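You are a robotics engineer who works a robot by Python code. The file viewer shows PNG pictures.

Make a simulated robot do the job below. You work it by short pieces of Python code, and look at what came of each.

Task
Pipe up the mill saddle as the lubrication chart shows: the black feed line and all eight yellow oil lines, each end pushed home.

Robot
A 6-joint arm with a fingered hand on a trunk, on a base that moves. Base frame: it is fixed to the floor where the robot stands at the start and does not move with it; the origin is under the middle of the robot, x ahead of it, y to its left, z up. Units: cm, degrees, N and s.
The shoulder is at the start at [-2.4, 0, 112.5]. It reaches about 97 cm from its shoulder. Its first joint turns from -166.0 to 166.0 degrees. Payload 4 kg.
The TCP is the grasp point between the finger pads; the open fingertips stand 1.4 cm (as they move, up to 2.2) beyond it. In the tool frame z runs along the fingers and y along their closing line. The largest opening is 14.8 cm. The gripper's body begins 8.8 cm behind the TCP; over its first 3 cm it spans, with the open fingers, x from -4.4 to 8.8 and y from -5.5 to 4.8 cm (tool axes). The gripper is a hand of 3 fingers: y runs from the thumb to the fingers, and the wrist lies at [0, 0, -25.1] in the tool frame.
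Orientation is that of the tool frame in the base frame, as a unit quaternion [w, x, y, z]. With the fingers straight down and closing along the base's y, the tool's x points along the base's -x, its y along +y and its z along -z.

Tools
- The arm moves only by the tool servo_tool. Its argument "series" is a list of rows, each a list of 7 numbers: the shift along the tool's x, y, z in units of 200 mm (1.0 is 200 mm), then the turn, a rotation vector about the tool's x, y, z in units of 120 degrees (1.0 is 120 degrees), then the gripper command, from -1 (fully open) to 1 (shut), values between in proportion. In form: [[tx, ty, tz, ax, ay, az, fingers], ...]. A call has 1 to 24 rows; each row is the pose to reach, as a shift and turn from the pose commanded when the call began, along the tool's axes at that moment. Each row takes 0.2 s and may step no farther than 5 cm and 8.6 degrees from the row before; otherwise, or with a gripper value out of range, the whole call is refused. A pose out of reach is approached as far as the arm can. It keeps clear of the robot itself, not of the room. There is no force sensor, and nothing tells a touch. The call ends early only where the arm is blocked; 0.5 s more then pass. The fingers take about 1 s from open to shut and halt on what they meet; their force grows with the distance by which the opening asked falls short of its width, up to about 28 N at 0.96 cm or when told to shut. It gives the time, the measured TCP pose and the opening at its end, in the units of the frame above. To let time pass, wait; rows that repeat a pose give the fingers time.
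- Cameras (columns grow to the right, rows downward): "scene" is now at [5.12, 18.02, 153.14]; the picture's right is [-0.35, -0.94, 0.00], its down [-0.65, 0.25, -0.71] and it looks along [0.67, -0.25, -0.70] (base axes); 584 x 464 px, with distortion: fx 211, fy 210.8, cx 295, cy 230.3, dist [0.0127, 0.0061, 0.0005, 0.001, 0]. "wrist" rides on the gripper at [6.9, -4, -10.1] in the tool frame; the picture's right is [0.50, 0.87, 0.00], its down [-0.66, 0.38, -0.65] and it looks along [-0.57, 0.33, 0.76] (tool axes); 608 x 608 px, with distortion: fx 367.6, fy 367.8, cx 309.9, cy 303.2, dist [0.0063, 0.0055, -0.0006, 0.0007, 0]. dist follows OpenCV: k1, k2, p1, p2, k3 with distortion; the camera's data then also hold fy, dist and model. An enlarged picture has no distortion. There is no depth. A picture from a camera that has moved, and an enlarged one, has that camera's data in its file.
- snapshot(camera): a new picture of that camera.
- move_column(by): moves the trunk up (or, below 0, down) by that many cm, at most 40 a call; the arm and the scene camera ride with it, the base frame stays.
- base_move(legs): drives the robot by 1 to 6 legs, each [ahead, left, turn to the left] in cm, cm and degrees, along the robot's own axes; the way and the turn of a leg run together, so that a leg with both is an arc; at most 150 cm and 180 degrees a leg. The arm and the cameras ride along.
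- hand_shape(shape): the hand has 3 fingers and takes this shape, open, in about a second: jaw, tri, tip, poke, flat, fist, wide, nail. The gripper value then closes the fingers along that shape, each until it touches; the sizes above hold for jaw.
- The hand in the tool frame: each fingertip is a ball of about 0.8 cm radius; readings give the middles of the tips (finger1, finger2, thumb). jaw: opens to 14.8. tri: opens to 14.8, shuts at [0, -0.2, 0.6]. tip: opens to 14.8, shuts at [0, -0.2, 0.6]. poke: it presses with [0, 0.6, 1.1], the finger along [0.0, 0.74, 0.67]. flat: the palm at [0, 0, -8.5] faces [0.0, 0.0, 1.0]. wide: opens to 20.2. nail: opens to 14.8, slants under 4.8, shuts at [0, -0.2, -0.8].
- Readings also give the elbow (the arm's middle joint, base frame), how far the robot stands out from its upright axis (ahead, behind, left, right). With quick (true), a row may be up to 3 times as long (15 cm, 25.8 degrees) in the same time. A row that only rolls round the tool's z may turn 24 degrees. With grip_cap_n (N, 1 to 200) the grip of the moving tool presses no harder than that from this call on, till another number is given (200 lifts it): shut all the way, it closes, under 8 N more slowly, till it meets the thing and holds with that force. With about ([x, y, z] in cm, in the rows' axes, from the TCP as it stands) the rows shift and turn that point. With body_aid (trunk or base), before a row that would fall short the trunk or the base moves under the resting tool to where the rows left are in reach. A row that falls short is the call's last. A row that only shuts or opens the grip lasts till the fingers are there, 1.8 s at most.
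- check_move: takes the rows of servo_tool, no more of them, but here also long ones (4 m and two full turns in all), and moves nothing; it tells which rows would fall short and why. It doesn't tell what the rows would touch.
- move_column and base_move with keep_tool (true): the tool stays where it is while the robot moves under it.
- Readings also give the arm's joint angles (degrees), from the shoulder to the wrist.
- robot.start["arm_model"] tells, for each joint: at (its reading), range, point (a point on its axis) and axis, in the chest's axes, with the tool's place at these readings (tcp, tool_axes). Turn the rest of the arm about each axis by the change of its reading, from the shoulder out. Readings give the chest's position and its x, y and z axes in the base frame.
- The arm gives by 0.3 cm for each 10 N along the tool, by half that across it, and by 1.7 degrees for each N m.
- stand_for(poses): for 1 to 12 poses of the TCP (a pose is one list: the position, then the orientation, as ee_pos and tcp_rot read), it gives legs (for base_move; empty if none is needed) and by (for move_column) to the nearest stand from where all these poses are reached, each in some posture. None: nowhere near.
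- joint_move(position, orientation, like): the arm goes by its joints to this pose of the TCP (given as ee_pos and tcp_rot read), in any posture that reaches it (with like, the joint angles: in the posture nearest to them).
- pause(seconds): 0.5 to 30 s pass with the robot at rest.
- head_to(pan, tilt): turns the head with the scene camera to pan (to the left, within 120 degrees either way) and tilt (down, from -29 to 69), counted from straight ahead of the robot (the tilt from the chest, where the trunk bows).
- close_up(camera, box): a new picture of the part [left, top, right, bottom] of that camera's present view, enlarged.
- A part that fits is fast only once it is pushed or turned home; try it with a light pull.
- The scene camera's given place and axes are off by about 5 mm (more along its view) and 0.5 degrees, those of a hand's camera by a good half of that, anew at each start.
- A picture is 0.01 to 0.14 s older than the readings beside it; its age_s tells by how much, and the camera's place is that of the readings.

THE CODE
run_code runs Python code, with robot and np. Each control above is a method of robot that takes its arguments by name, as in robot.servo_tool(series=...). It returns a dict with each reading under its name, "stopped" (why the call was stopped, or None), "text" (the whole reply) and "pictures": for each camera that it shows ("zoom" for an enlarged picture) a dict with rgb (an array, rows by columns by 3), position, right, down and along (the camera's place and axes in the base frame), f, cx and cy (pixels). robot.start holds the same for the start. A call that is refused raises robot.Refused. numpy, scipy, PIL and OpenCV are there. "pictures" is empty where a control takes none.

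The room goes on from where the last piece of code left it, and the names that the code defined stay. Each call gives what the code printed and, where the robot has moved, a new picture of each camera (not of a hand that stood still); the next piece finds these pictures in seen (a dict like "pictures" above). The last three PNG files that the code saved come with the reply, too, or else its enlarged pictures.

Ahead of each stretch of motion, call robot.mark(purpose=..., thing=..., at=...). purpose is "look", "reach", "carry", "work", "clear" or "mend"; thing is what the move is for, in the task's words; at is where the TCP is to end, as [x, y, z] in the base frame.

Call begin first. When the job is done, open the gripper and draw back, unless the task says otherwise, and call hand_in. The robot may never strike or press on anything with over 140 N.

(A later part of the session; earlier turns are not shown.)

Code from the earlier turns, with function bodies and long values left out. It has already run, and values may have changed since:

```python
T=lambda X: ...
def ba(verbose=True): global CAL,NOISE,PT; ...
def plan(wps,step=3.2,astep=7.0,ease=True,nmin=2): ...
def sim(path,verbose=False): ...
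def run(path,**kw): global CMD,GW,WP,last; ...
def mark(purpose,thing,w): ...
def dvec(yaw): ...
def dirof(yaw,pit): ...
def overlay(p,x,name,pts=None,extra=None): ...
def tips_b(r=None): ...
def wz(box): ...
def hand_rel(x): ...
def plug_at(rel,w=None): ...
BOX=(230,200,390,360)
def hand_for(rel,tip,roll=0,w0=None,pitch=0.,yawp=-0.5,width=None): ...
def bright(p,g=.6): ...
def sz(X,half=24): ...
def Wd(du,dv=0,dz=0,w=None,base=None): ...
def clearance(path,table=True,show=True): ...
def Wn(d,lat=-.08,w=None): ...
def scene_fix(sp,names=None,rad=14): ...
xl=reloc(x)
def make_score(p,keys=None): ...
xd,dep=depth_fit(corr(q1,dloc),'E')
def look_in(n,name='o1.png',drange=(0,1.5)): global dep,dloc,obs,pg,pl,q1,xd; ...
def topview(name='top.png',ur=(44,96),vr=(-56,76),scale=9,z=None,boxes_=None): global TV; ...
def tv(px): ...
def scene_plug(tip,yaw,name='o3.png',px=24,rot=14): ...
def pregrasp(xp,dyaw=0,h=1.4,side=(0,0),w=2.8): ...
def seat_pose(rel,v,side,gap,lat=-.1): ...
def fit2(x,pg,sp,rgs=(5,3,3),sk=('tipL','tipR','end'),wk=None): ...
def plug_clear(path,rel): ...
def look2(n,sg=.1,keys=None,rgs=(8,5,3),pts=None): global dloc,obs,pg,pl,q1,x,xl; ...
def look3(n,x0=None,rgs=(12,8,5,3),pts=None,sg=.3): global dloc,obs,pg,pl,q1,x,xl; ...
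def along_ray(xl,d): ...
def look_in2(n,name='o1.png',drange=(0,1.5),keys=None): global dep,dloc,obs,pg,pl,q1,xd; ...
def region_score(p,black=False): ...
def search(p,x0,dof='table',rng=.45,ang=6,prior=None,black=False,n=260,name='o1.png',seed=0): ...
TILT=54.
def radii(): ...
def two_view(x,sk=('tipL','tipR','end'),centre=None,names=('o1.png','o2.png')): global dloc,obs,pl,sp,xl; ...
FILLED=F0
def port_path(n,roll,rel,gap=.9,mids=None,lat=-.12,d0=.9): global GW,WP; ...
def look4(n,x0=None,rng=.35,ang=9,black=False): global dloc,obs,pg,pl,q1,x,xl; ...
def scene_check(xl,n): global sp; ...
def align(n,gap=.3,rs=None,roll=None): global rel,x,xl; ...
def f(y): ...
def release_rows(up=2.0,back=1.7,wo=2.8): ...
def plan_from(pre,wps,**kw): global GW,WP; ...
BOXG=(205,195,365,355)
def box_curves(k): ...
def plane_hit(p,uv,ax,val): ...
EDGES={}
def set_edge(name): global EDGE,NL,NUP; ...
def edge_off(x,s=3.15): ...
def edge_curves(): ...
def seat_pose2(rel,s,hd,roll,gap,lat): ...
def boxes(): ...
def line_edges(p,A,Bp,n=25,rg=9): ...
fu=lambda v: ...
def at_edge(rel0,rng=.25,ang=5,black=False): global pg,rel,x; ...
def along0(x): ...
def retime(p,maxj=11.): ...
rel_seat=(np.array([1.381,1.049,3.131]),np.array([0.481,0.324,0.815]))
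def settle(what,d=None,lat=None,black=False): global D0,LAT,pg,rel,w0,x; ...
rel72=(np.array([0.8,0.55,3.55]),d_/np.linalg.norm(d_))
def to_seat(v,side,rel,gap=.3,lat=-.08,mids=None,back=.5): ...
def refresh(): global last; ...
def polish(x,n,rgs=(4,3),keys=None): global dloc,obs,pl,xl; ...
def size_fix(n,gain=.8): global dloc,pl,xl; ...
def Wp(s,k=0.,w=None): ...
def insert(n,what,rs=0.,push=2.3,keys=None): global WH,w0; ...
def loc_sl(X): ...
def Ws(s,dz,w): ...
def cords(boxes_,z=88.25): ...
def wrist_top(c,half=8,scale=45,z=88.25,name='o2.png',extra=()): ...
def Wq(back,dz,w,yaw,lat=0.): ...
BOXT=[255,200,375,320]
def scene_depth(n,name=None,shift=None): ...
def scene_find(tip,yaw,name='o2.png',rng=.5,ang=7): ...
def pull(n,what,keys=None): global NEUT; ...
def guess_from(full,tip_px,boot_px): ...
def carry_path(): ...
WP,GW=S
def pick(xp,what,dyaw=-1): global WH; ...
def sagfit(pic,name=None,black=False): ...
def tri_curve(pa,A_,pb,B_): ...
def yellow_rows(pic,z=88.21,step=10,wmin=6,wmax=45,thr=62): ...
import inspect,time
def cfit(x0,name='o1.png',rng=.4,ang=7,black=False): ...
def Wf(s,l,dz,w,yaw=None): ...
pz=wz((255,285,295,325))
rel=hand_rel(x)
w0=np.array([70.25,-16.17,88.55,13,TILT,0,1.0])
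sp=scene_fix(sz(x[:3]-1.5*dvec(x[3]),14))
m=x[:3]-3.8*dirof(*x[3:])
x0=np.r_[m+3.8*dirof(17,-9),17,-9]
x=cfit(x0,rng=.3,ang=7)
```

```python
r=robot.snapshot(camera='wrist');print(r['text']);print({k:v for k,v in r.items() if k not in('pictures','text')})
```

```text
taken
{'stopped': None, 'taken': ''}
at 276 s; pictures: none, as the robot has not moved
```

```python
rel=hand_rel(x)
run([Wd(0,0,.55),Wd(-.05,-.3,.95),Wd(-.1,-.5,.7),Wd(-.1,-.52,.45)],grip_cap_n=5)
w0=Wd(-.1,-.52,-.03)
run([Wd(0,0,.22),Wd(0,0,0)],grip_cap_n=1);print(radii());print(tips_b())
pg=wz(BOXG);x=cfit(plug_at(rel)+np.r_[0,0,.35,0,4],ang=9)
xp=x.copy();wrist_top((71,-15.5),half=6,scale=60,name='o3.png')
sp=scene_fix(sz(x[:3]-1.5*dvec(x[3]),14));overlay(bright(sp,.8),x,'o2.png');print(hand_rel(x))
```

```text
t 277.2 pinch [ 70.25 -16.73  89.05] err [ 0.1  -0.04  0.05] rot [ 0.08 -0.11 -0.09] w 1.02 [[0.79, 0.53, 0.34], [-1.17, 0.89, 0.57], [0.01, -1.3, 0.61]] q [47.0, 37.9, 0.0, 122.4, -70.7, -53.0, 79.3]
t 278.0 pinch [ 70.1  -16.77  88.67] err [-0.05 -0.08  0.15] rot [ 0.06 -0.06  0.16] w 1.05 [[0.87, 0.47, 0.47], [-1.17, 0.89, 0.57], [0.01, -1.3, 0.61]] q [47.1, 38.5, 0.0, 122.1, -70.5, -53.2, 78.8]
[0.99 1.47 1.3 ]
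[[ 71.104 -16.509  90.235]
 [ 70.609 -18.045  88.914]
 [ 70.032 -15.626  88.834]]
plug [ 73.44 -16.    88.5   16.    -4.4 ] score 0.91 0.89 res 0.51
centred [ 73.38 -15.96  88.57  16.    -4.4 ]
f1 [2.46 0.1  1.48] | f2 [ 3.26 -1.24  0.1 ] | th [3.14 1.24 0.02] rel tilt 58.5 rel yaw 2.8
scene fix []
(array([0.897, 0.443, 3.37 ]), array([0.477, 0.219, 0.851]))
at 278 s; pictures: scene, wrist, o1.png, o3.png, o2.png
```

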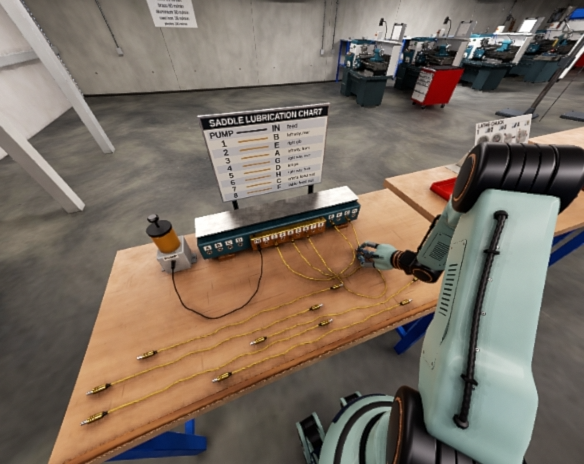

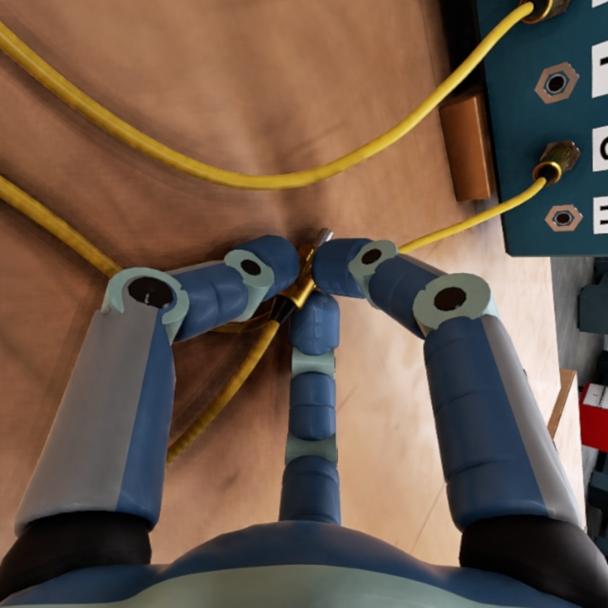

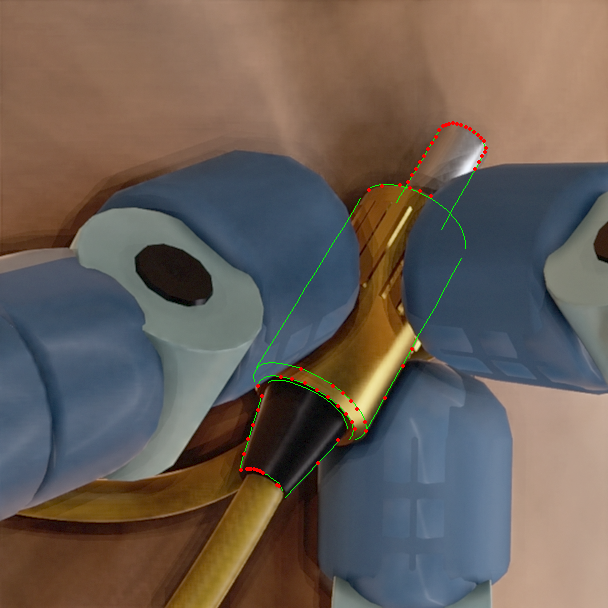

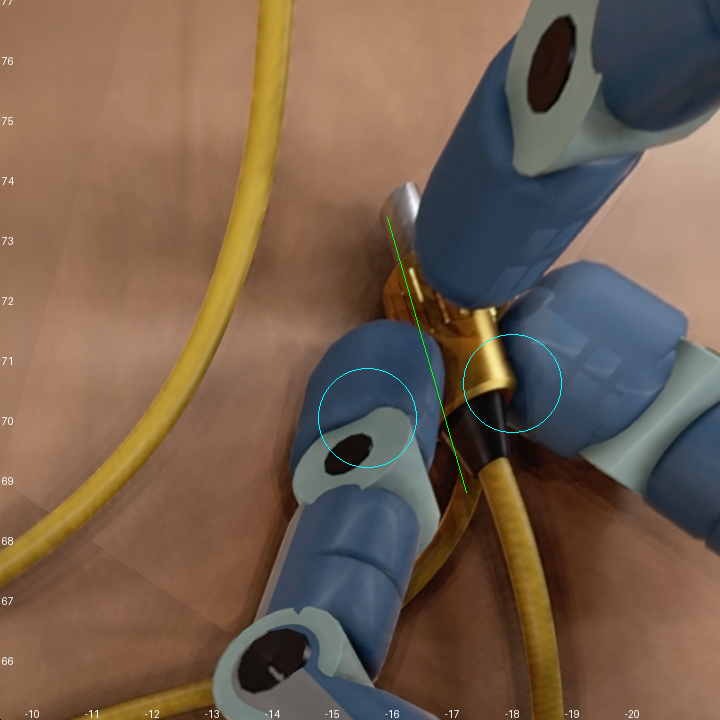

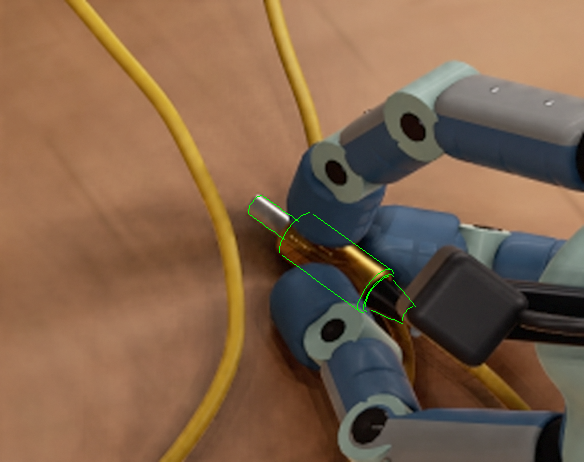

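```python
rel=hand_rel(x);set_edge('right');WH=1.0
relp=(np.array([.95,.5,3.3]),np.array([.5,.27,.823])/np.linalg.norm([.5,.27,.823]))
for roll in(30,35,41):
    ws=seat_pose2(relp,-1.2,0,roll,.6,-.08)
    a=np.r_[WP,WH];m1=a.copy();m1[:3]+=[.2,-.1,2.8];m1[3]=12
    m2=np.array([78,-20.5,98,5,ws[4],roll*.45,WH]);m3=ws.copy();m3[:3]+=[-3,-.3,1.3];m3[5]*=.9
    p=plan([m1,m2,m3,ws],step=2.3,astep=6);p=retime(p,13);p[:,6]=WH
    print(roll,ws.round(2),sim(p));clearance(p[2:]);plug_clear(p,relp)
print(robot.start['arm_model'])
```

```text
30 [ 90.57 -25.95 101.27  -1.07  54.85  30.     1.  ] {'n': 15, 'err': np.float64(0.0), 'maxstep': np.float64(8.1), 'j6': (-53, -50), 'j4': 123, 'end': array([ 42.,  49.,   0.,  71., -98., -53., 162.])}
clear {'slab': (0.83, 'th', 12)}
plug clear (np.float64(0.64), 'slab', 14)
35 [ 90.57 -25.95 101.27  -1.13  54.74  35.     1.  ] {'n': 15, 'err': np.float64(0.0), 'maxstep': np.float64(8.8), 'j6': (-57, -50), 'j4': 123, 'end': array([ 43.,  51.,   0.,  68., -98., -57., 166.])}
clear {'slab': (0.91, 'th', 12)}
plug clear (np.float64(0.64), 'slab', 14)
41 [ 90.57 -25.94 101.27  -1.23  54.58  41.     1.  ] {'n': 15, 'err': np.float64(0.0), 'maxstep': np.float64(9.7), 'j6': (-61, -50), 'j4': 123, 'end': array([ 44.,  53.,   0.,  65., -97., -61., 171.])}
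clear {'slab': (0.91, 'f2', 12)}
plug clear (np.float64(0.64), 'slab', 14)
{'at': [2.0, -9.62, 0.0, 105.25, 0.27, 76.76, -92.05], 'range': [[-164.0, 164.0], [-84.0, 118.0], [0.0, 0.0], [2.0, 147.0], [-164.0, 164.0], [-115.0, 115.0], [-172.0, 172.0]], 'point': [[3.0, 0.0, -16.75], [3.0, 0.0, 0.0], [1.12, 0.07, 11.07], [0.49, 0.09, 37.55], [11.87, -0.31, 40.25], [35.24, -1.13, 37.94], [36.17, -1.13, 31.0]], 'axis': [[0.0, 0.0, -1.0], [0.0349, 0.9994, 0.0], [0.0, 0.0, 0.0], [0.0349, 0.9994, 0.0], [0.9946, -0.0348, -0.0982], [0.0354, 0.9994, 0.0047], [0.1325, 0.0, -0.9912]], 'slides': [False, False, False, False, False, False, False], 'tcp': [38.56, -1.13, 13.09], 'tool_axes': [[-0.9912, 0.0, -0.1325], [0.0, 1.0, 0.0], [0.1325, 0.0, -0.9912]]}
at 278 s; pictures: none, as the robot has not moved
```

```python
ws=seat_pose2(relp,-1.2,0,33,.6,-.08)
a=np.r_[WP,WH];m1=a.copy();m1[:3]+=[.2,-.1,2.8];m1[3]=12
m2=np.array([78,-20.5,98,5,ws[4],15,WH]);m3=ws.copy();m3[:3]+=[-3,-.3,1.3];m3[5]*=.9
p=plan([m1,m2,m3,ws],step=2.1,astep=6);p=retime(p,13);p[:,6]=WH
mark('carry','yellow oil line 6-H: to the slab edge to settle the plug',ws)
run(p,grip_cap_n=5);print(radii());time.sleep(.4)
pg=wz(BOX);x=cfit(plug_at(relp));print(edge_off(x),edge_off(x,1.4))
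sp=scene_fix(sz(x[:3]-1.5*dvec(x[3]),14));overlay(bright(sp,.8),x,'o2.png',extra=edge_curves())
```

```text
t 281.7 pinch [ 90.56 -26.02 101.26] err [-0.02 -0.07 -0.01] rot [-0.   -0.   -0.17] w 1.01 [[0.87, 0.47, 0.47], [-1.29, 0.83, 0.59], [0.06, -1.4, 0.61]] q [42.9, 49.5, 0.0, 69.8, -97.4, -55.4, 164.3]
[0.99 1.53 1.4 ]
plug [ 93.84 -26.23 101.42  -3.64   3.76] score 1.14 1.1 res 0.35
centred [ 93.87 -26.23 101.36  -3.64   3.76]
f1 [2.19 0.09 1.59] | f2 [ 3.18 -1.3   0.21] | th [3.12 1.3  0.24] rel tilt 50.3 rel yaw 0.1
(0.52, -0.21) (0.67, -0.2)
scene fix []
at 282 s; pictures: scene, wrist, o1.png, o2.png
```

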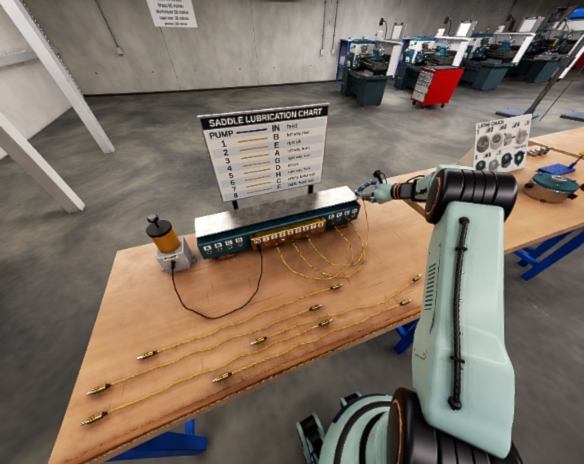

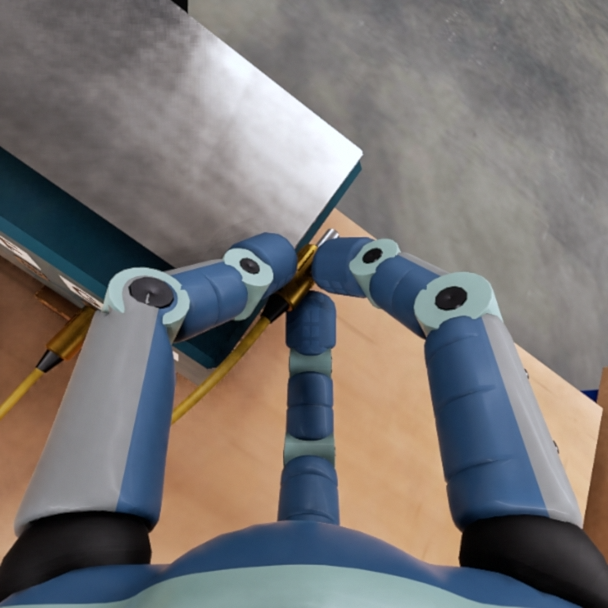

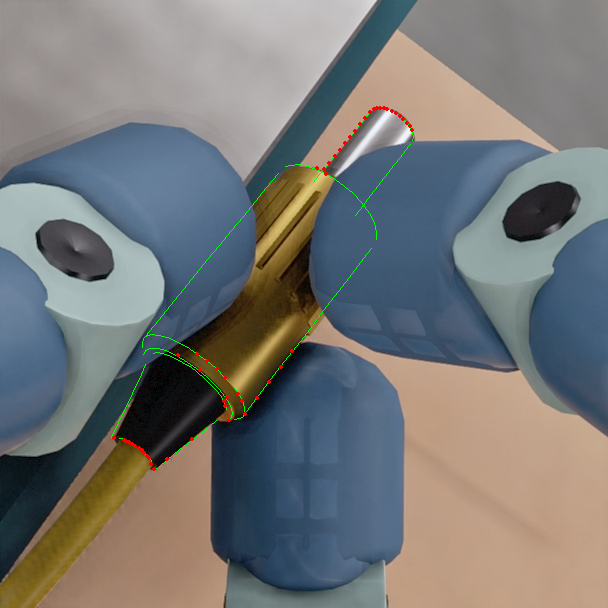

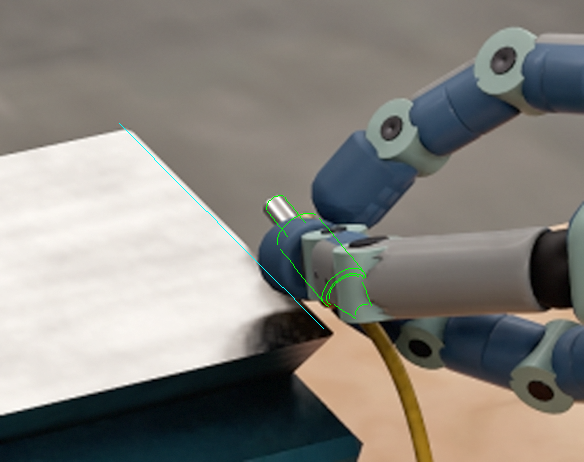

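```python
E_=tri_curve(pg,[(375,2),(310,90),(247,176)],sp,[(130,131),(333,333)]);print(E_.round(2))
print(tri_curve(sp,[(333,333)],pg,[(375,2),(247,176),(17,490)]).round(2))
for z in(100.2,100.3,100.45): print(z,[plane_hit(pg,q,2,z).round(2) for q in((375,2),(247,176))],[plane_hit(sp,q,2,z).round(2) for q in((130,131),(333,333))])
overlay(bright(pg),x,'o1.png',extra=edge_curves())
```

```text
[[ 95.83 -25.26 100.45   0.07]
 [ 94.22 -25.24 100.47   0.07]
 [ 92.77 -25.23 100.48   0.03]]
[[ 89.22 -25.23 100.46   0.04]]
100.2 [array([ 96.04, -25.25, 100.2 ]), array([ 92.94, -25.23, 100.2 ])] [array([ 99.89, -25.56, 100.2 ]), array([ 89.51, -25.49, 100.2 ])]
100.3 [array([ 95.96, -25.26, 100.3 ]), array([ 92.88, -25.23, 100.3 ])] [array([ 99.76, -25.46, 100.3 ]), array([ 89.4 , -25.39, 100.3 ])]
100.45 [array([ 95.84, -25.26, 100.45]), array([ 92.79, -25.23, 100.45])] [array([ 99.56, -25.31, 100.45]), array([ 89.24, -25.24, 100.45])]
at 282 s; pictures: o1.png
```

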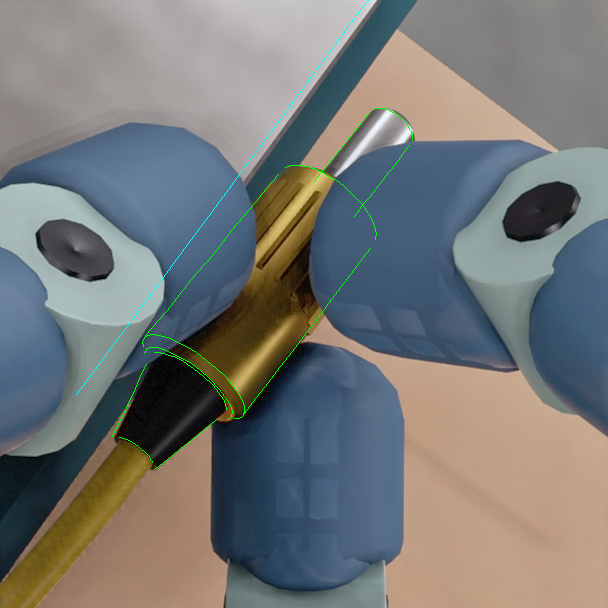

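```python
EDGES['right']['p']=np.array([92,-25.23,100.46]);set_edge('right');g,l=edge_off(x);print(g,l)
D0=g+.78;LAT=float(np.clip(-.02-l,-.3,.3));w0=np.r_[WP,WH];print(D0,LAT)
mark('work','yellow oil line 6-H: settle plug in the grip',Wn(D0,LAT))
a=g+.2;run([Wn(a/2,LAT),Wn(a,LAT)],grip_cap_n=5)
run([Wn(a+(D0-a)*s,LAT) for s in(.42,.83,1)],grip_cap_n=1);print('radii',radii());time.sleep(.6)
pg=wz(BOX);x=cfit(plug_at(rel_seat),rng=.3,ang=6);print(edge_off(x),edge_off(x,1.4),hand_rel(x))
sp=scene_fix(sz(x[:3]-1.5*dvec(x[3]),14));overlay(bright(sp,.8),x,'o2.png',extra=edge_curves())
```

```text
0.46 -0.15
1.24 0.13
t 282.6 pinch [ 90.56 -25.59 100.74] err [-0.01 -0.17 -0.12] rot [-0.06 -0.02 -0.07] w 1.0 [[0.87, 0.47, 0.47], [-1.26, 1.05, 0.63], [0.14, -1.31, 0.57]] q [42.4, 49.4, 0.0, 70.8, -96.5, -54.8, 163.1]
t 283.4 pinch [ 90.61 -25.22 100.67] err [ 0.03 -0.18  0.25] rot [ 0.03 -0.25 -0.34] w 1.03 [[0.87, 0.47, 0.47], [-1.34, 1.07, 0.79], [-0.01, -1.11, 0.52]] q [42.2, 49.2, 0.0, 71.5, -95.8, -54.6, 162.5]
radii [0.99 1.71 1.11]
plug [ 93.85 -25.67 100.95   0.01  -1.97] score 0.94 0.93 res 0.76
centred [ 93.99 -25.69 100.69   0.01  -1.97]
f1 [2.43 0.35 1.25] | f2 [ 3.03 -1.28 -0.28] | th [ 3.23  1.28 -0.09] rel tilt 57.4 rel yaw 0.0
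(-0.04, -0.13) (-0.09, -0.16) (array([0.931, 0.907, 3.233]), array([0.466, 0.269, 0.843]))
scene fix []
at 283 s; pictures: scene, wrist, o1.png, o2.png
```

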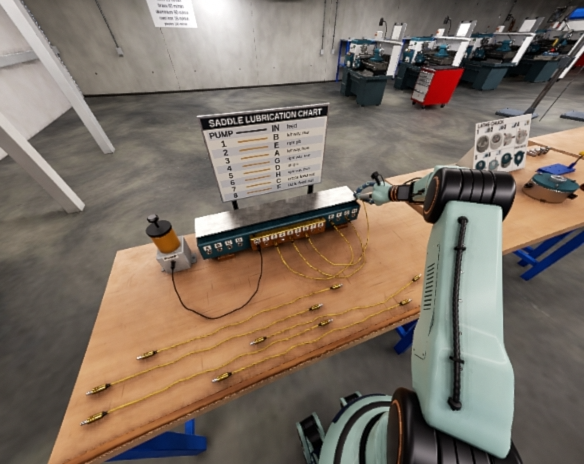

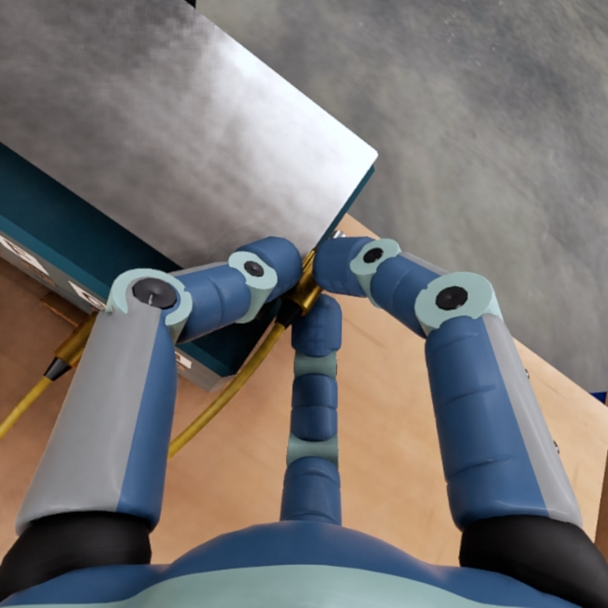

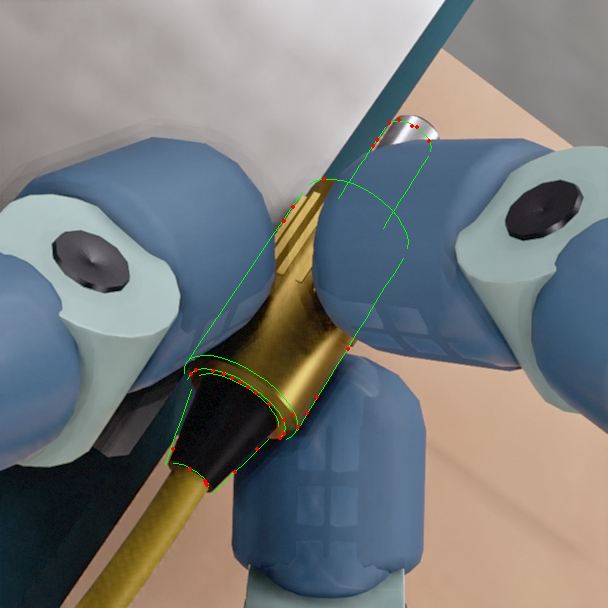

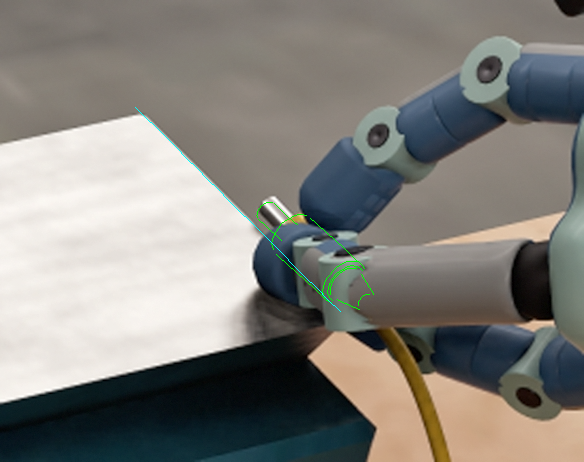

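```python
x0=x.copy();x0[:3]+=[-.07,0,.15];x0[3]=-1.5;x0[4]=0
x=search(pg,x0,'free',rng=.2,ang=4,name=None,n=400)
x=two_view(x);print(hand_rel(x),edge_off(xl),edge_off(xl,1.4));print(tips_b())
```

```text
plug [ 93.99 -25.7  100.96  -0.07   2.75] score 1.05 1.05 res 0.57
scene fix []
ray shift 0.08 plug [ 94.03 -25.71 100.9   -0.12   3.17] res 0.4
f1 [2.37 0.36 1.25] | f2 [ 3.16 -1.22 -0.23] | th [ 3.22  1.33 -0.02] rel tilt 53.1 rel yaw 2.7
(array([1.135, 0.914, 3.171]), array([0.543, 0.259, 0.798])) (-0.08, -0.19) (-0.02, -0.12)
[[ 91.597 -26.079 102.009]
 [ 90.923 -26.605  99.86 ]
 [ 90.783 -24.573 101.424]]
at 283 s; pictures: o1.png, o2.png
```

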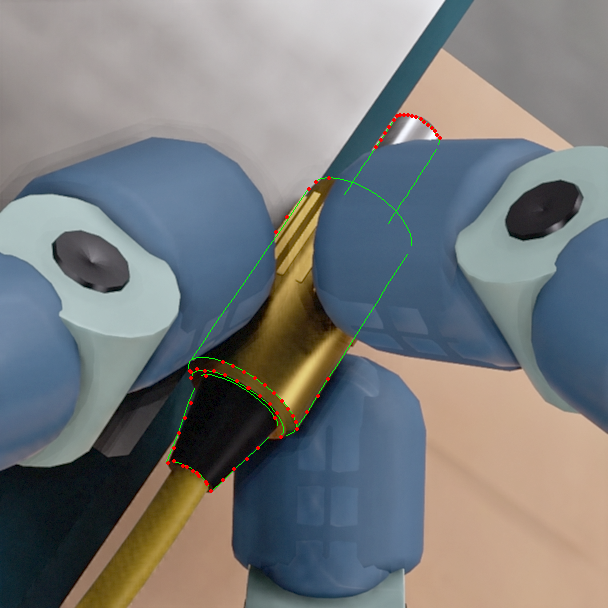

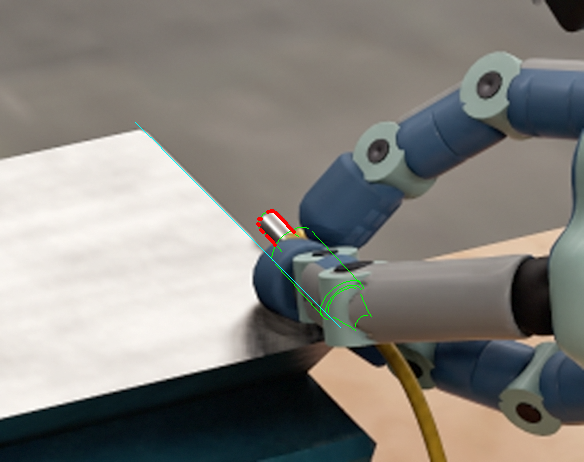

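```python
rel=hand_rel(x);b0=np.r_[WP,WH]
def Wr(dv,dz,roll):
    b=b0.copy();b[1]+=dv;b[2]+=dz;b[5]=roll;return b
print(sim([Wr(0,.8,39)]))
run([Wr(-.05,.5,35),Wr(-.05,.85,39),Wr(-.02,.6,39)],grip_cap_n=5);print(radii())
run([Wr(0,.3,39),Wr(0,.05,39),Wr(0,0,39)],grip_cap_n=1);print(radii());time.sleep(.5)
pg=wz(BOX);x=search(pg,plug_at(rel_seat),'free',rng=.3,ang=6,name=None,n=500);x=two_view(x);print(hand_rel(x),edge_off(xl),edge_off(xl,1.4));print(tips_b())
```

```text
{'n': 1, 'err': np.float64(0.0), 'maxstep': np.float64(5.9), 'j6': (-59, -59), 'j4': 68, 'end': array([ 43.,  51.,   0.,  68., -96., -59., 168.])}
t 284.4 pinch [ 90.66 -25.11 101.05] err [ 0.09 -0.05  0.03] rot [-0.06 -0.   -0.08] w 1.01 [[1.16, 0.6, 0.62], [-1.23, 0.66, 0.64], [-0.04, -1.52, 0.53]] q [43.0, 51.1, 0.0, 68.5, -96.3, -58.8, 168.2]
[1.31 1.4  1.52]
t 285.5 pinch [ 90.58 -25.2  100.59] err [ 0.   -0.16  0.17] rot [-0.07 -0.05 -0.25] w 1.07 [[1.19, 0.84, 0.59], [-1.12, 0.51, 0.63], [0.04, -1.29, 0.56]] q [43.0, 51.6, 0.0, 68.6, -95.8, -58.8, 167.5]
[1.46 1.23 1.29]
plug [ 93.95 -25.46 101.29   2.03   1.73] score 1.14 1.13 res 0.61
scene fix []
ray shift 0.13 plug [ 94.04 -25.45 101.18   2.08   2.82] res 0.43
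f1 [ 2.11 -0.2   1.32] | f2 [ 3.39 -0.98 -0.47] | th [ 3.22  1.16 -0.35] rel tilt 54.8 rel yaw 4.4
(array([1.539, 0.613, 3.058]), array([0.536, 0.221, 0.815])) (0.05, 0.11) (0.06, 0.23)
[[ 91.926 -26.515 101.975]
 [ 90.722 -26.037 100.034]
 [ 90.762 -24.453 101.475]]
at 286 s; pictures: scene, wrist, o1.png, o2.png
```

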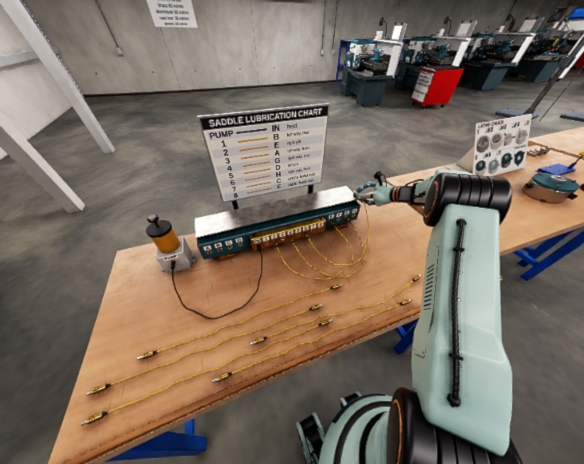

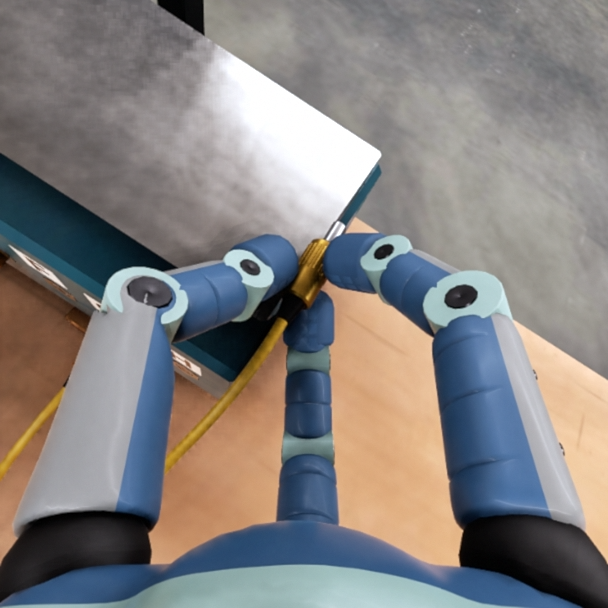

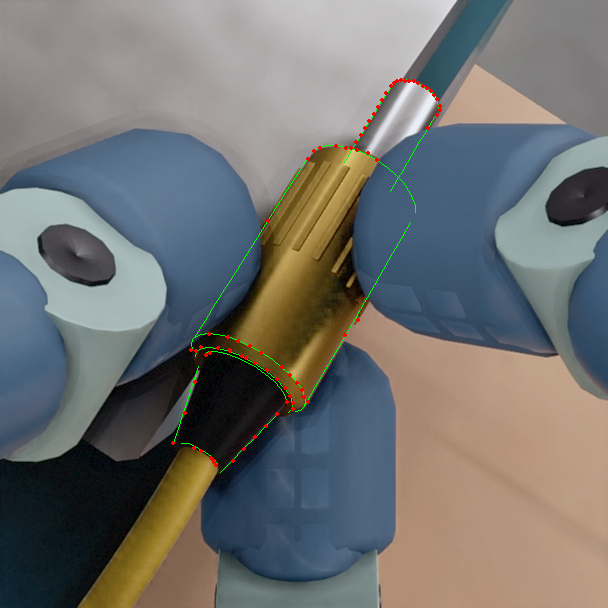

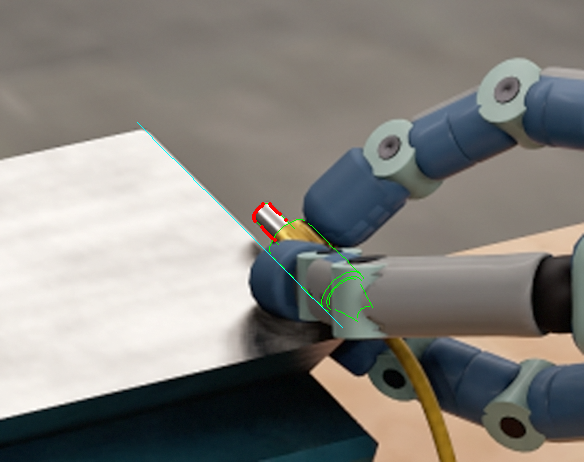

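```python
rel=hand_rel(x);w0=np.r_[WP,WH];n='H'
wt=hand_for(rel72,PT[n]-[.9,0,0],-20,width=.6);print(wt.round(2))
pre=np.array([Wn(0,0,.6),Wn(-.2,0,.6),Wn(-.7,0,.6)]);a=pre[-1];f=lambda s:a+(wt-a)*s
m1=f(.12);m1[:3]=a[:3]+[-2.2,-.9,.9]
m2=f(.6);m2[:3]=[81.8,-25.3,98.8]
m3=wt.copy();m3[0]-=.9;m3[2]+=.15;m3[1]-=.1
p=plan_from(pre,[m1,m2,m3,wt],step=2.4,astep=7);p[:,6]=.6;p=retime(p,13);p[:,6]=.6
print(sim(p));clearance(p[3:]);plug_clear(p[3:],rel72);print(p.round(1))
```

```text
[ 82.68 -23.    93.01   2.22  71.39 -20.     0.6 ]
{'n': 18, 'err': np.float64(0.0), 'maxstep': np.float64(13.0), 'j6': (-61, -50), 'j4': 111, 'end': array([ 39.,  45.,   0., 110., -40., -60.,  55.])}
clear {'slab': (0.85, 'f2', 0)}
plug clear (np.float64(0.66), 'saddle', 14)
[[ 90.6 -25.  100.4  -1.1  54.8  39.    0.6]
 [ 90.6 -25.2 100.6  -1.1  54.8  39.    0.6]
 [ 90.6 -25.5 100.9  -1.1  54.8  39.    0.6]
 [ 89.9 -25.8 101.3  -1.   55.3  37.1   0.6]
 [ 88.2 -26.4 101.8  -0.7  57.   31.2   0.6]
 [ 86.2 -26.3 101.5  -0.3  58.8  24.6   0.6]
 [ 85.2 -26.2 101.2  -0.1  59.8  21.3   0.6]
 [ 84.2 -26.1 100.9   0.1  60.7  17.9   0.6]
 [ 83.4 -25.9 100.4   0.3  61.6  14.6   0.6]
 [ 82.6 -25.7 100.    0.5  62.6  11.3   0.6]
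 [ 82.2 -25.5  99.5   0.6  63.5   8.    0.6]
 [ 81.8 -25.4  99.    0.8  64.4   4.7   0.6]
 [ 81.8 -25.1  98.4   1.   65.4   1.4   0.6]
 [ 81.8 -24.9  97.8   1.2  66.3  -1.9   0.6]
 [ 81.8 -24.4  96.4   1.6  68.2  -8.5   0.6]
 [ 81.8 -23.8  94.8   1.9  70.  -15.1   0.6]
 [ 81.9 -23.1  93.1   2.2  71.4 -20.    0.6]
 [ 82.7 -23.   93.    2.2  71.4 -20.    0.6]]
at 286 s; pictures: none, as the robot has not moved
```

```python
WH=.6;mark('carry','yellow oil line 6-H: to port H',wt)
run(p,grip_cap_n=9);print(radii());time.sleep(.4);rel=rel72;look4('H')
```

```text
t 290.0 pinch [ 82.74 -23.02  92.72] err [ 0.06 -0.02 -0.29] rot [-0.09  0.01  0.07] w 1.12 [[0.95, 0.63, 0.52], [-1.12, 0.51, 0.63], [0.04, -1.29, 0.56]] q [39.1, 45.7, 0.0, 109.8, -40.5, -60.6, 55.4]
[1.14 1.23 1.29]
plug [ 85.88 -22.27  93.68   7.6    4.61] score 1.07 1.08 res 0.51
f1 [ 2.47 -0.18  1.08] | f2 [ 3.2  -1.07 -0.65] | th [ 3.09  1.06 -0.52] rel tilt 65.2 rel yaw 3.4
loc [ 0.072  0.037  0.003 -0.014  0.027  0.007] sd [0.025 0.028 0.068] chi [0.2 0.1]
['H'] tip to hole [ 1.12 -0.35  0.03] yaw,pitch [7.6 4.6] rel [1.14 0.35 3.25]
scene fix [[-0.9, 1.1]]
at 290 s; pictures: scene, wrist, o1.png, o2.png
```

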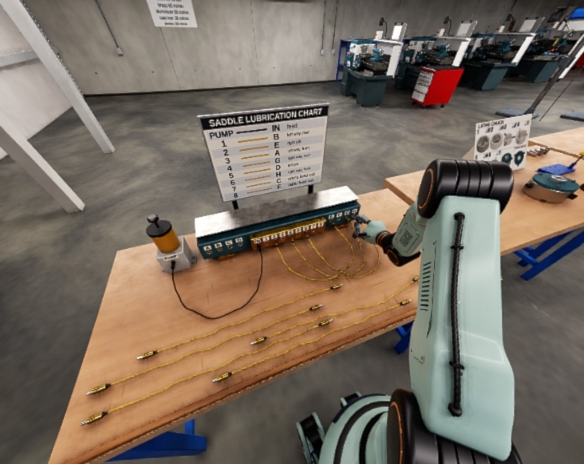

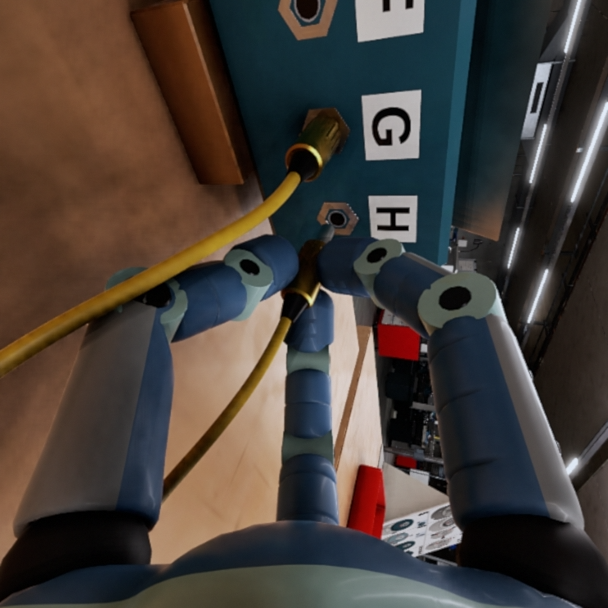

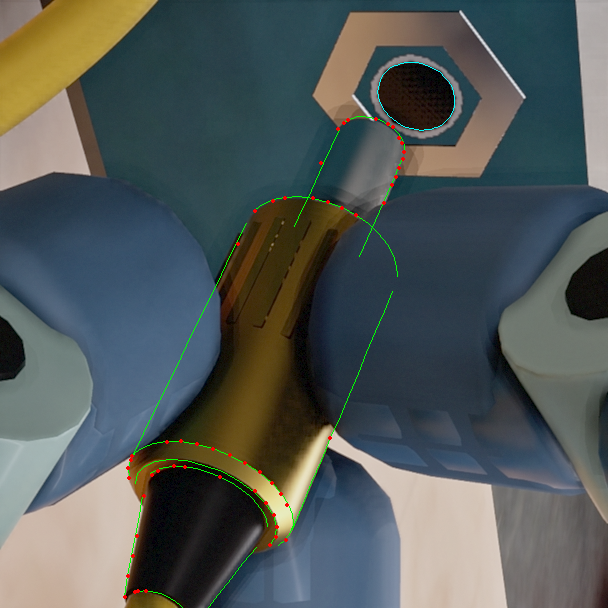

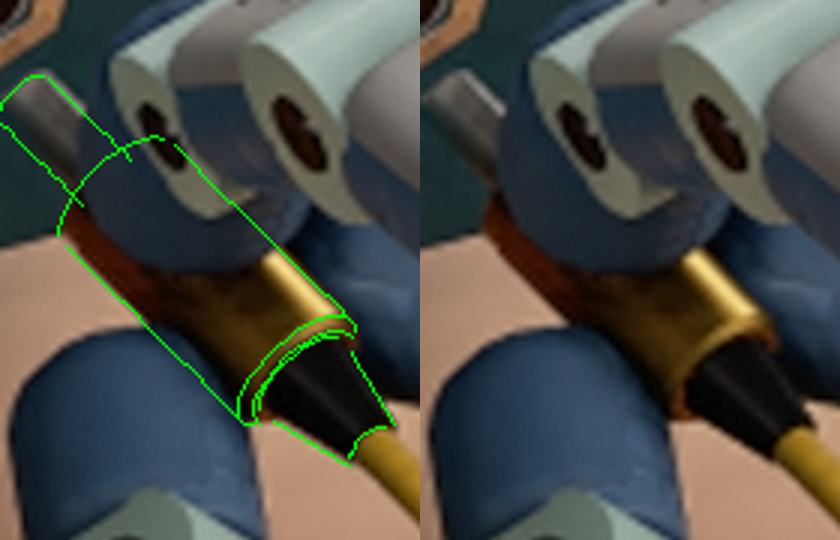

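```python
align('H',gap=.3,rs=.1)
q1=pg=wz(BOXT);x=polish(plug_at(rel),'H',rgs=(5,3));scene_check(along_ray(xl,.1),'H')
```

```text
[ 83.3  -22.81  93.35  -4.2   66.45 -20.     0.6 ]
clear {'plugG': (1.18, 'th', 3)}
t 291.1 pinch [ 83.32 -22.86  93.21] err [ 0.02 -0.05 -0.14] rot [ 0.12  0.07 -0.03] w 1.12 [[0.95, 0.63, 0.52], [-1.12, 0.51, 0.63], [0.04, -1.29, 0.56]] q [34.4, 41.6, 0.0, 112.3, -28.0, -51.5, 52.4]
[ 86.57 -22.53  93.84  -1.13  -0.72] [0.04 0.03 0.02 0.25 0.16] 0.37
f1 [ 2.44 -0.25  1.1 ] | f2 [ 3.14 -1.15 -0.64] | th [ 3.05  0.99 -0.51] rel tilt 66.0 rel yaw 3.1
H [0.   0.04 0.05] 0.257 0.129 False | 
loc [0. 0. 0. 0. 0. 0.] sd [0.07 0.07 0.07] chi []
tip to hole [ 0.43 -0.13 -0.05] [-1.1 -0.7] [1.12 0.33 3.23]
scene fix [[-1.1, 0.8]]
at 291 s; pictures: scene, wrist, o1.png, o2.png
```

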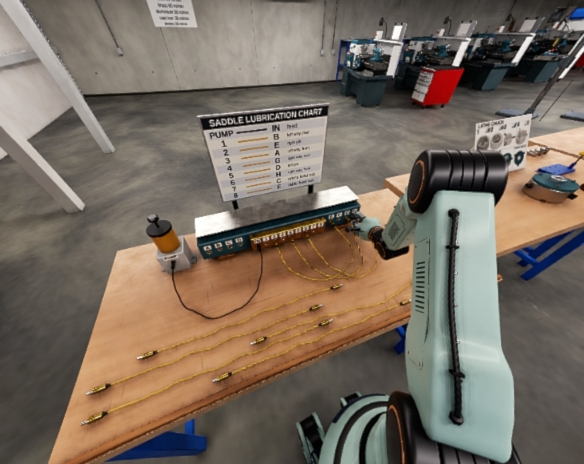

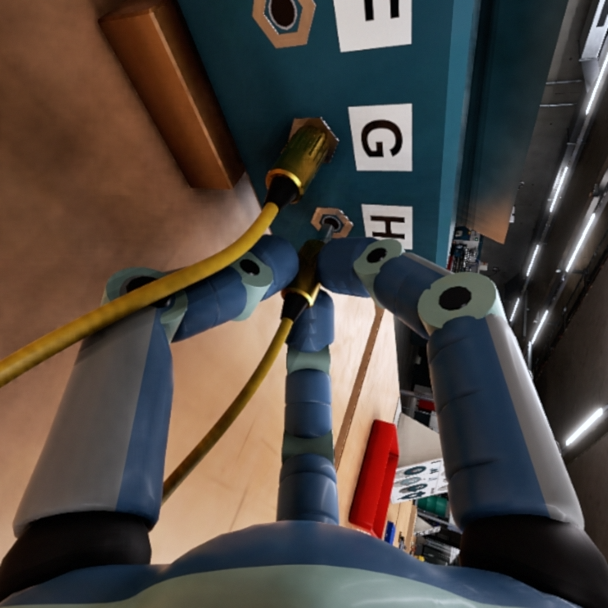

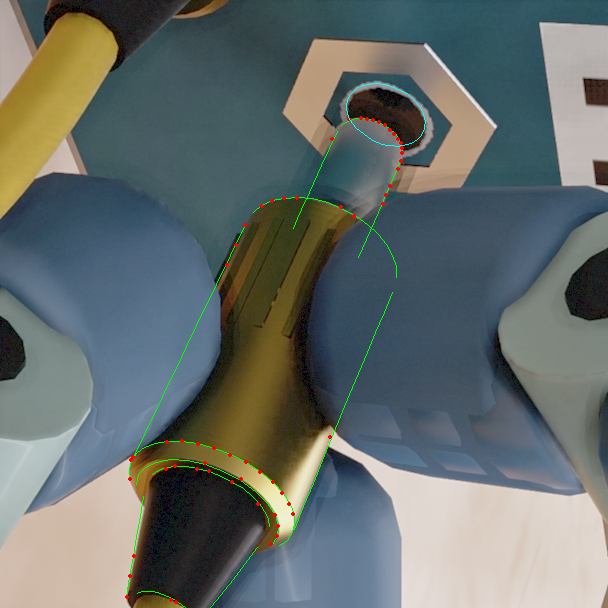

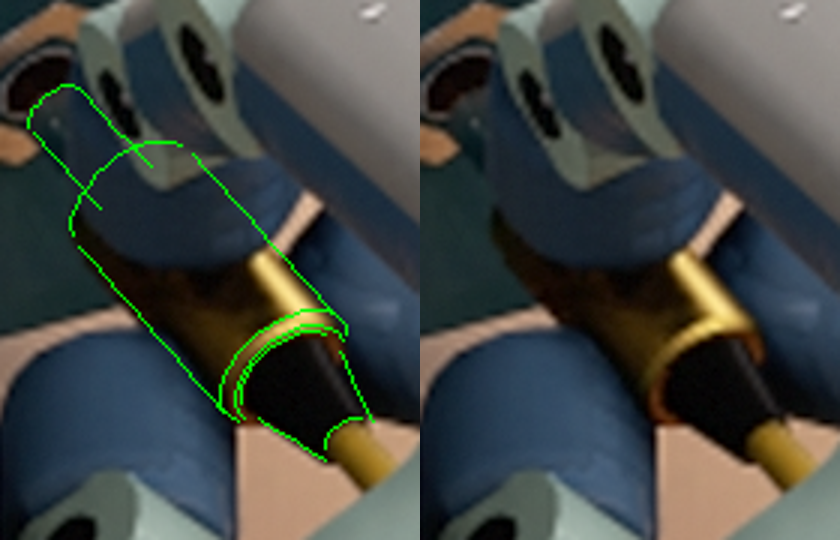

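```python
ok=insert('H','yellow oil line 6-H',rs=.15,push=2.4);print(ok,dep)
```

```text
t 292.3 pinch [ 84.15 -22.76  93.25] err [-0.1   0.08 -0.11] rot [-0.07  0.13 -0.03] w 1.03 [[0.9, 0.53, 0.45], [-1.06, 0.59, 0.68], [0.04, -1.29, 0.56]] q [33.9, 42.0, 0.0, 110.8, -27.9, -50.4, 52.8]
loc [ 0.011  0.078  0.061 -0.027  0.004 -0.   ] sd [0.019 0.044 0.056] chi [0.  0.1]
H depth 0.38 yaw,pitch [ 0.7 -1.1] off [0. 0.] score 0.54
f1 [ 2.56 -0.04  1.18] | f2 [ 3.12 -1.03 -0.44] | th [ 3.05  1.15 -0.38] rel tilt 65.8 rel yaw 4.5
cam [ 76.9  -12.37  99.38]
t 293.5 pinch [ 85.37 -22.87  93.27] err [-0.68  0.07  0.06] rot [-0.02  0.06  0.17] w 1.21 [[0.79, 0.62, 0.35], [-0.94, 0.55, 0.57], [-0.02, -1.26, 0.51]] q [33.1, 42.8, 0.0, 108.6, -27.5, -49.1, 53.2]
loc [-0.141  0.096  0.045 -0.026 -0.027 -0.023] sd [0.019 0.042 0.057] chi [-0.2  0.2]
H depth 1.53 yaw,pitch [3.3 1.4] off [-0.01  0.01] score 0.49
f1 [ 2.63 -0.16  1.12] | f2 [ 3.22 -0.91 -0.35] | th [ 3.12  1.12 -0.42] rel tilt 62.7 rel yaw 5.9
cam [ 78.04 -12.41  99.28]
t 294.4 pinch [ 85.01 -22.81  93.37] err [0.19 0.02 0.01] rot [-0.02  0.06  0.17] w 1.07 [[0.79, 0.62, 0.35], [-1.1, 0.63, 0.53], [0.0, -1.32, 0.57]] q [33.4, 42.5, 0.0, 109.4, -27.5, -49.6, 53.0]
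loc [-0.019  0.001 -0.002  0.    -0.004 -0.003] sd [0.019 0.043 0.057] chi [-0.  0.]
H depth 1.43 yaw,pitch [ 3.4 -0.1] off [-0.    0.01] score 0.48
f1 [ 2.82 -0.1   1.34] | f2 [ 3.47 -0.98 -0.21] | th [ 3.19  1.24 -0.24] rel tilt 64.1 rel yaw 6.5
cam [ 77.8  -12.33  99.44]
True 1.4324030694377012
at 294 s; pictures: scene, wrist, o1.png, o2.png, o3.png
```

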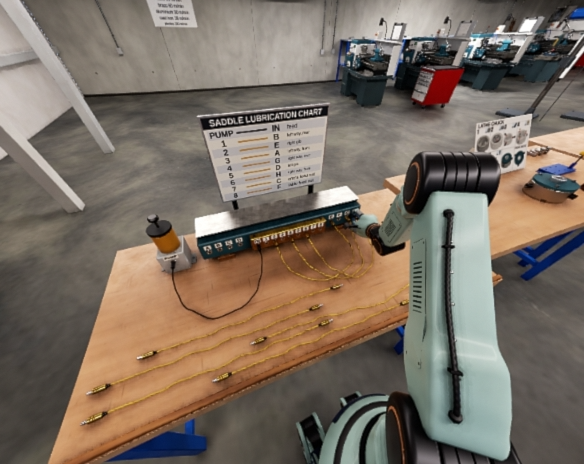

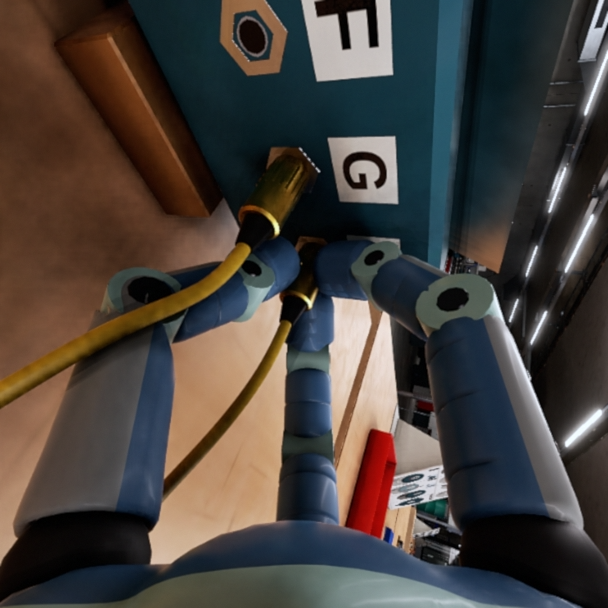

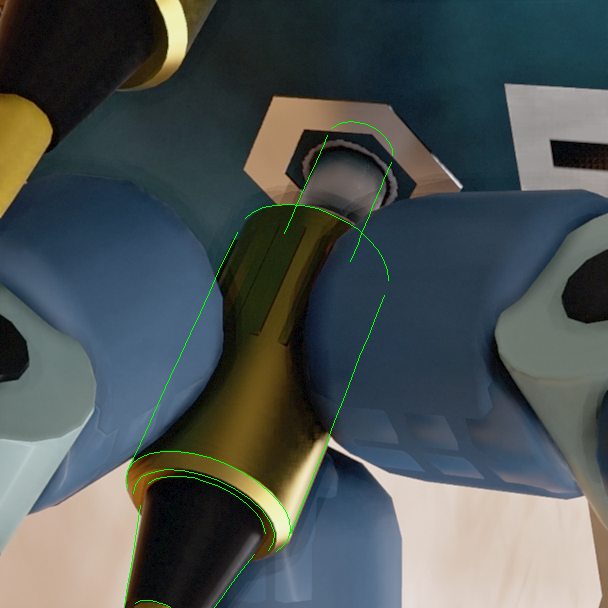

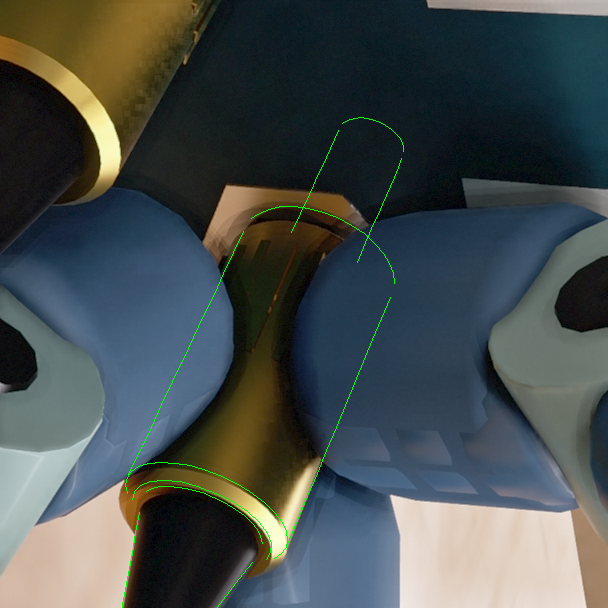

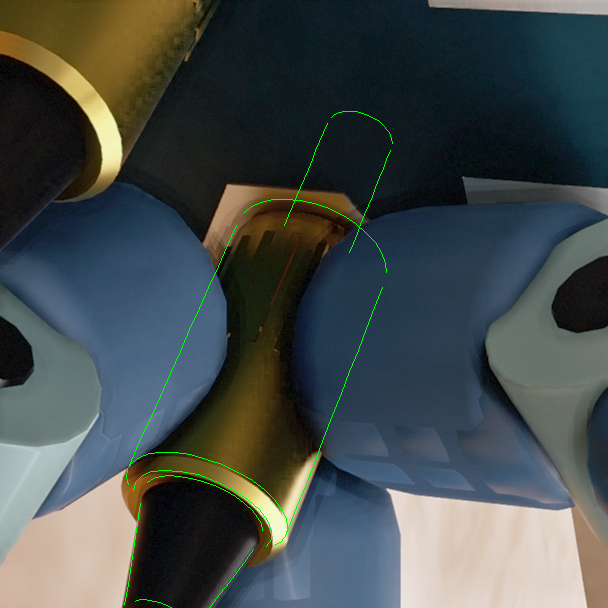

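```python
FILLED.add('H')
d66=np.array([.352,.203,.914]);rel66=(np.array([0,0,.5])+3.0*d66,d66)
wP=hand_for(rel66,PT['P']+[1.14,0,0],0,width=2.8);print(wP.round(2))
pre,c=release_rows()
m1=np.array([79.5,-17,100.5,-2,62,-10,2.8]);m2=np.array([77.5,15,103,0,63,-3,2.8]);m3=wP.copy();m3[:3]+=[-4.5,-5,5.5];hov=wP.copy();hov[:3]+=[-1.4,0,1.7]
p=plan_from(pre,[c,m1,m2,m3,hov],step=4.6,astep=7.5);p=retime(p,13);print(sim(p));clearance(p[2:]);print(p.round(1))
```

```text
[85.5  49.67 92.96 -0.51 66.03  0.    2.8 ]
{'n': 22, 'err': np.float64(0.0), 'maxstep': np.float64(10.3), 'j6': (-51, -42), 'j4': 139, 'end': array([-47.,  49.,   0.,  90.,  67., -50.,  21.])}
clear {'saddle': (0.36, 'f1', 0), 'plugG': (0.13, 'th', 0), 'plugH': (0.04, 'th', 0), 'plugP': (0.78, 'f2', 19)}
[[ 85.2 -22.8  93.4  -4.2  66.5 -20.    1.6]
 [ 85.1 -22.8  93.4  -4.2  66.5 -20.    2.8]
 [ 84.5 -22.8  94.1  -4.2  64.6 -18.4   2.8]
 [ 82.3 -22.2  96.8  -3.9  62.2 -14.1   2.8]
 [ 80.3 -19.3  99.5  -2.6  62.  -11.3   2.8]
 [ 79.2 -15.2 100.9  -1.8  62.   -9.2   2.8]
 [ 78.7 -10.8 101.5  -1.3  62.1  -7.7   2.8]
 [ 78.3  -6.4 102.   -0.9  62.2  -6.5   2.8]
 [ 78.   -1.9 102.4  -0.5  62.3  -5.6   2.8]
 [ 77.8   2.5 102.7  -0.3  62.5  -4.8   2.8]
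 [ 77.6   7.  102.9  -0.1  62.6  -4.1   2.8]
 [ 77.5  11.4 103.   -0.   62.8  -3.5   2.8]
 [ 77.5  15.9 103.   -0.   63.   -2.9   2.8]
 [ 77.6  20.4 102.8  -0.   63.4  -2.3   2.8]
 [ 77.9  24.8 102.5  -0.1  63.9  -1.7   2.8]
 [ 78.3  29.2 101.9  -0.2  64.5  -1.1   2.8]
 [ 78.9  33.6 101.2  -0.3  65.1  -0.7   2.8]
 [ 79.5  37.9 100.3  -0.4  65.6  -0.3   2.8]
 [ 80.4  42.1  99.2  -0.5  66.   -0.    2.8]
 [ 81.6  46.1  97.7  -0.5  66.    0.    2.8]
 [ 83.4  48.8  95.5  -0.5  66.    0.    2.8]
 [ 84.1  49.7  94.7  -0.5  66.    0.    2.8]]
at 294 s; pictures: none, as the robot has not moved
```

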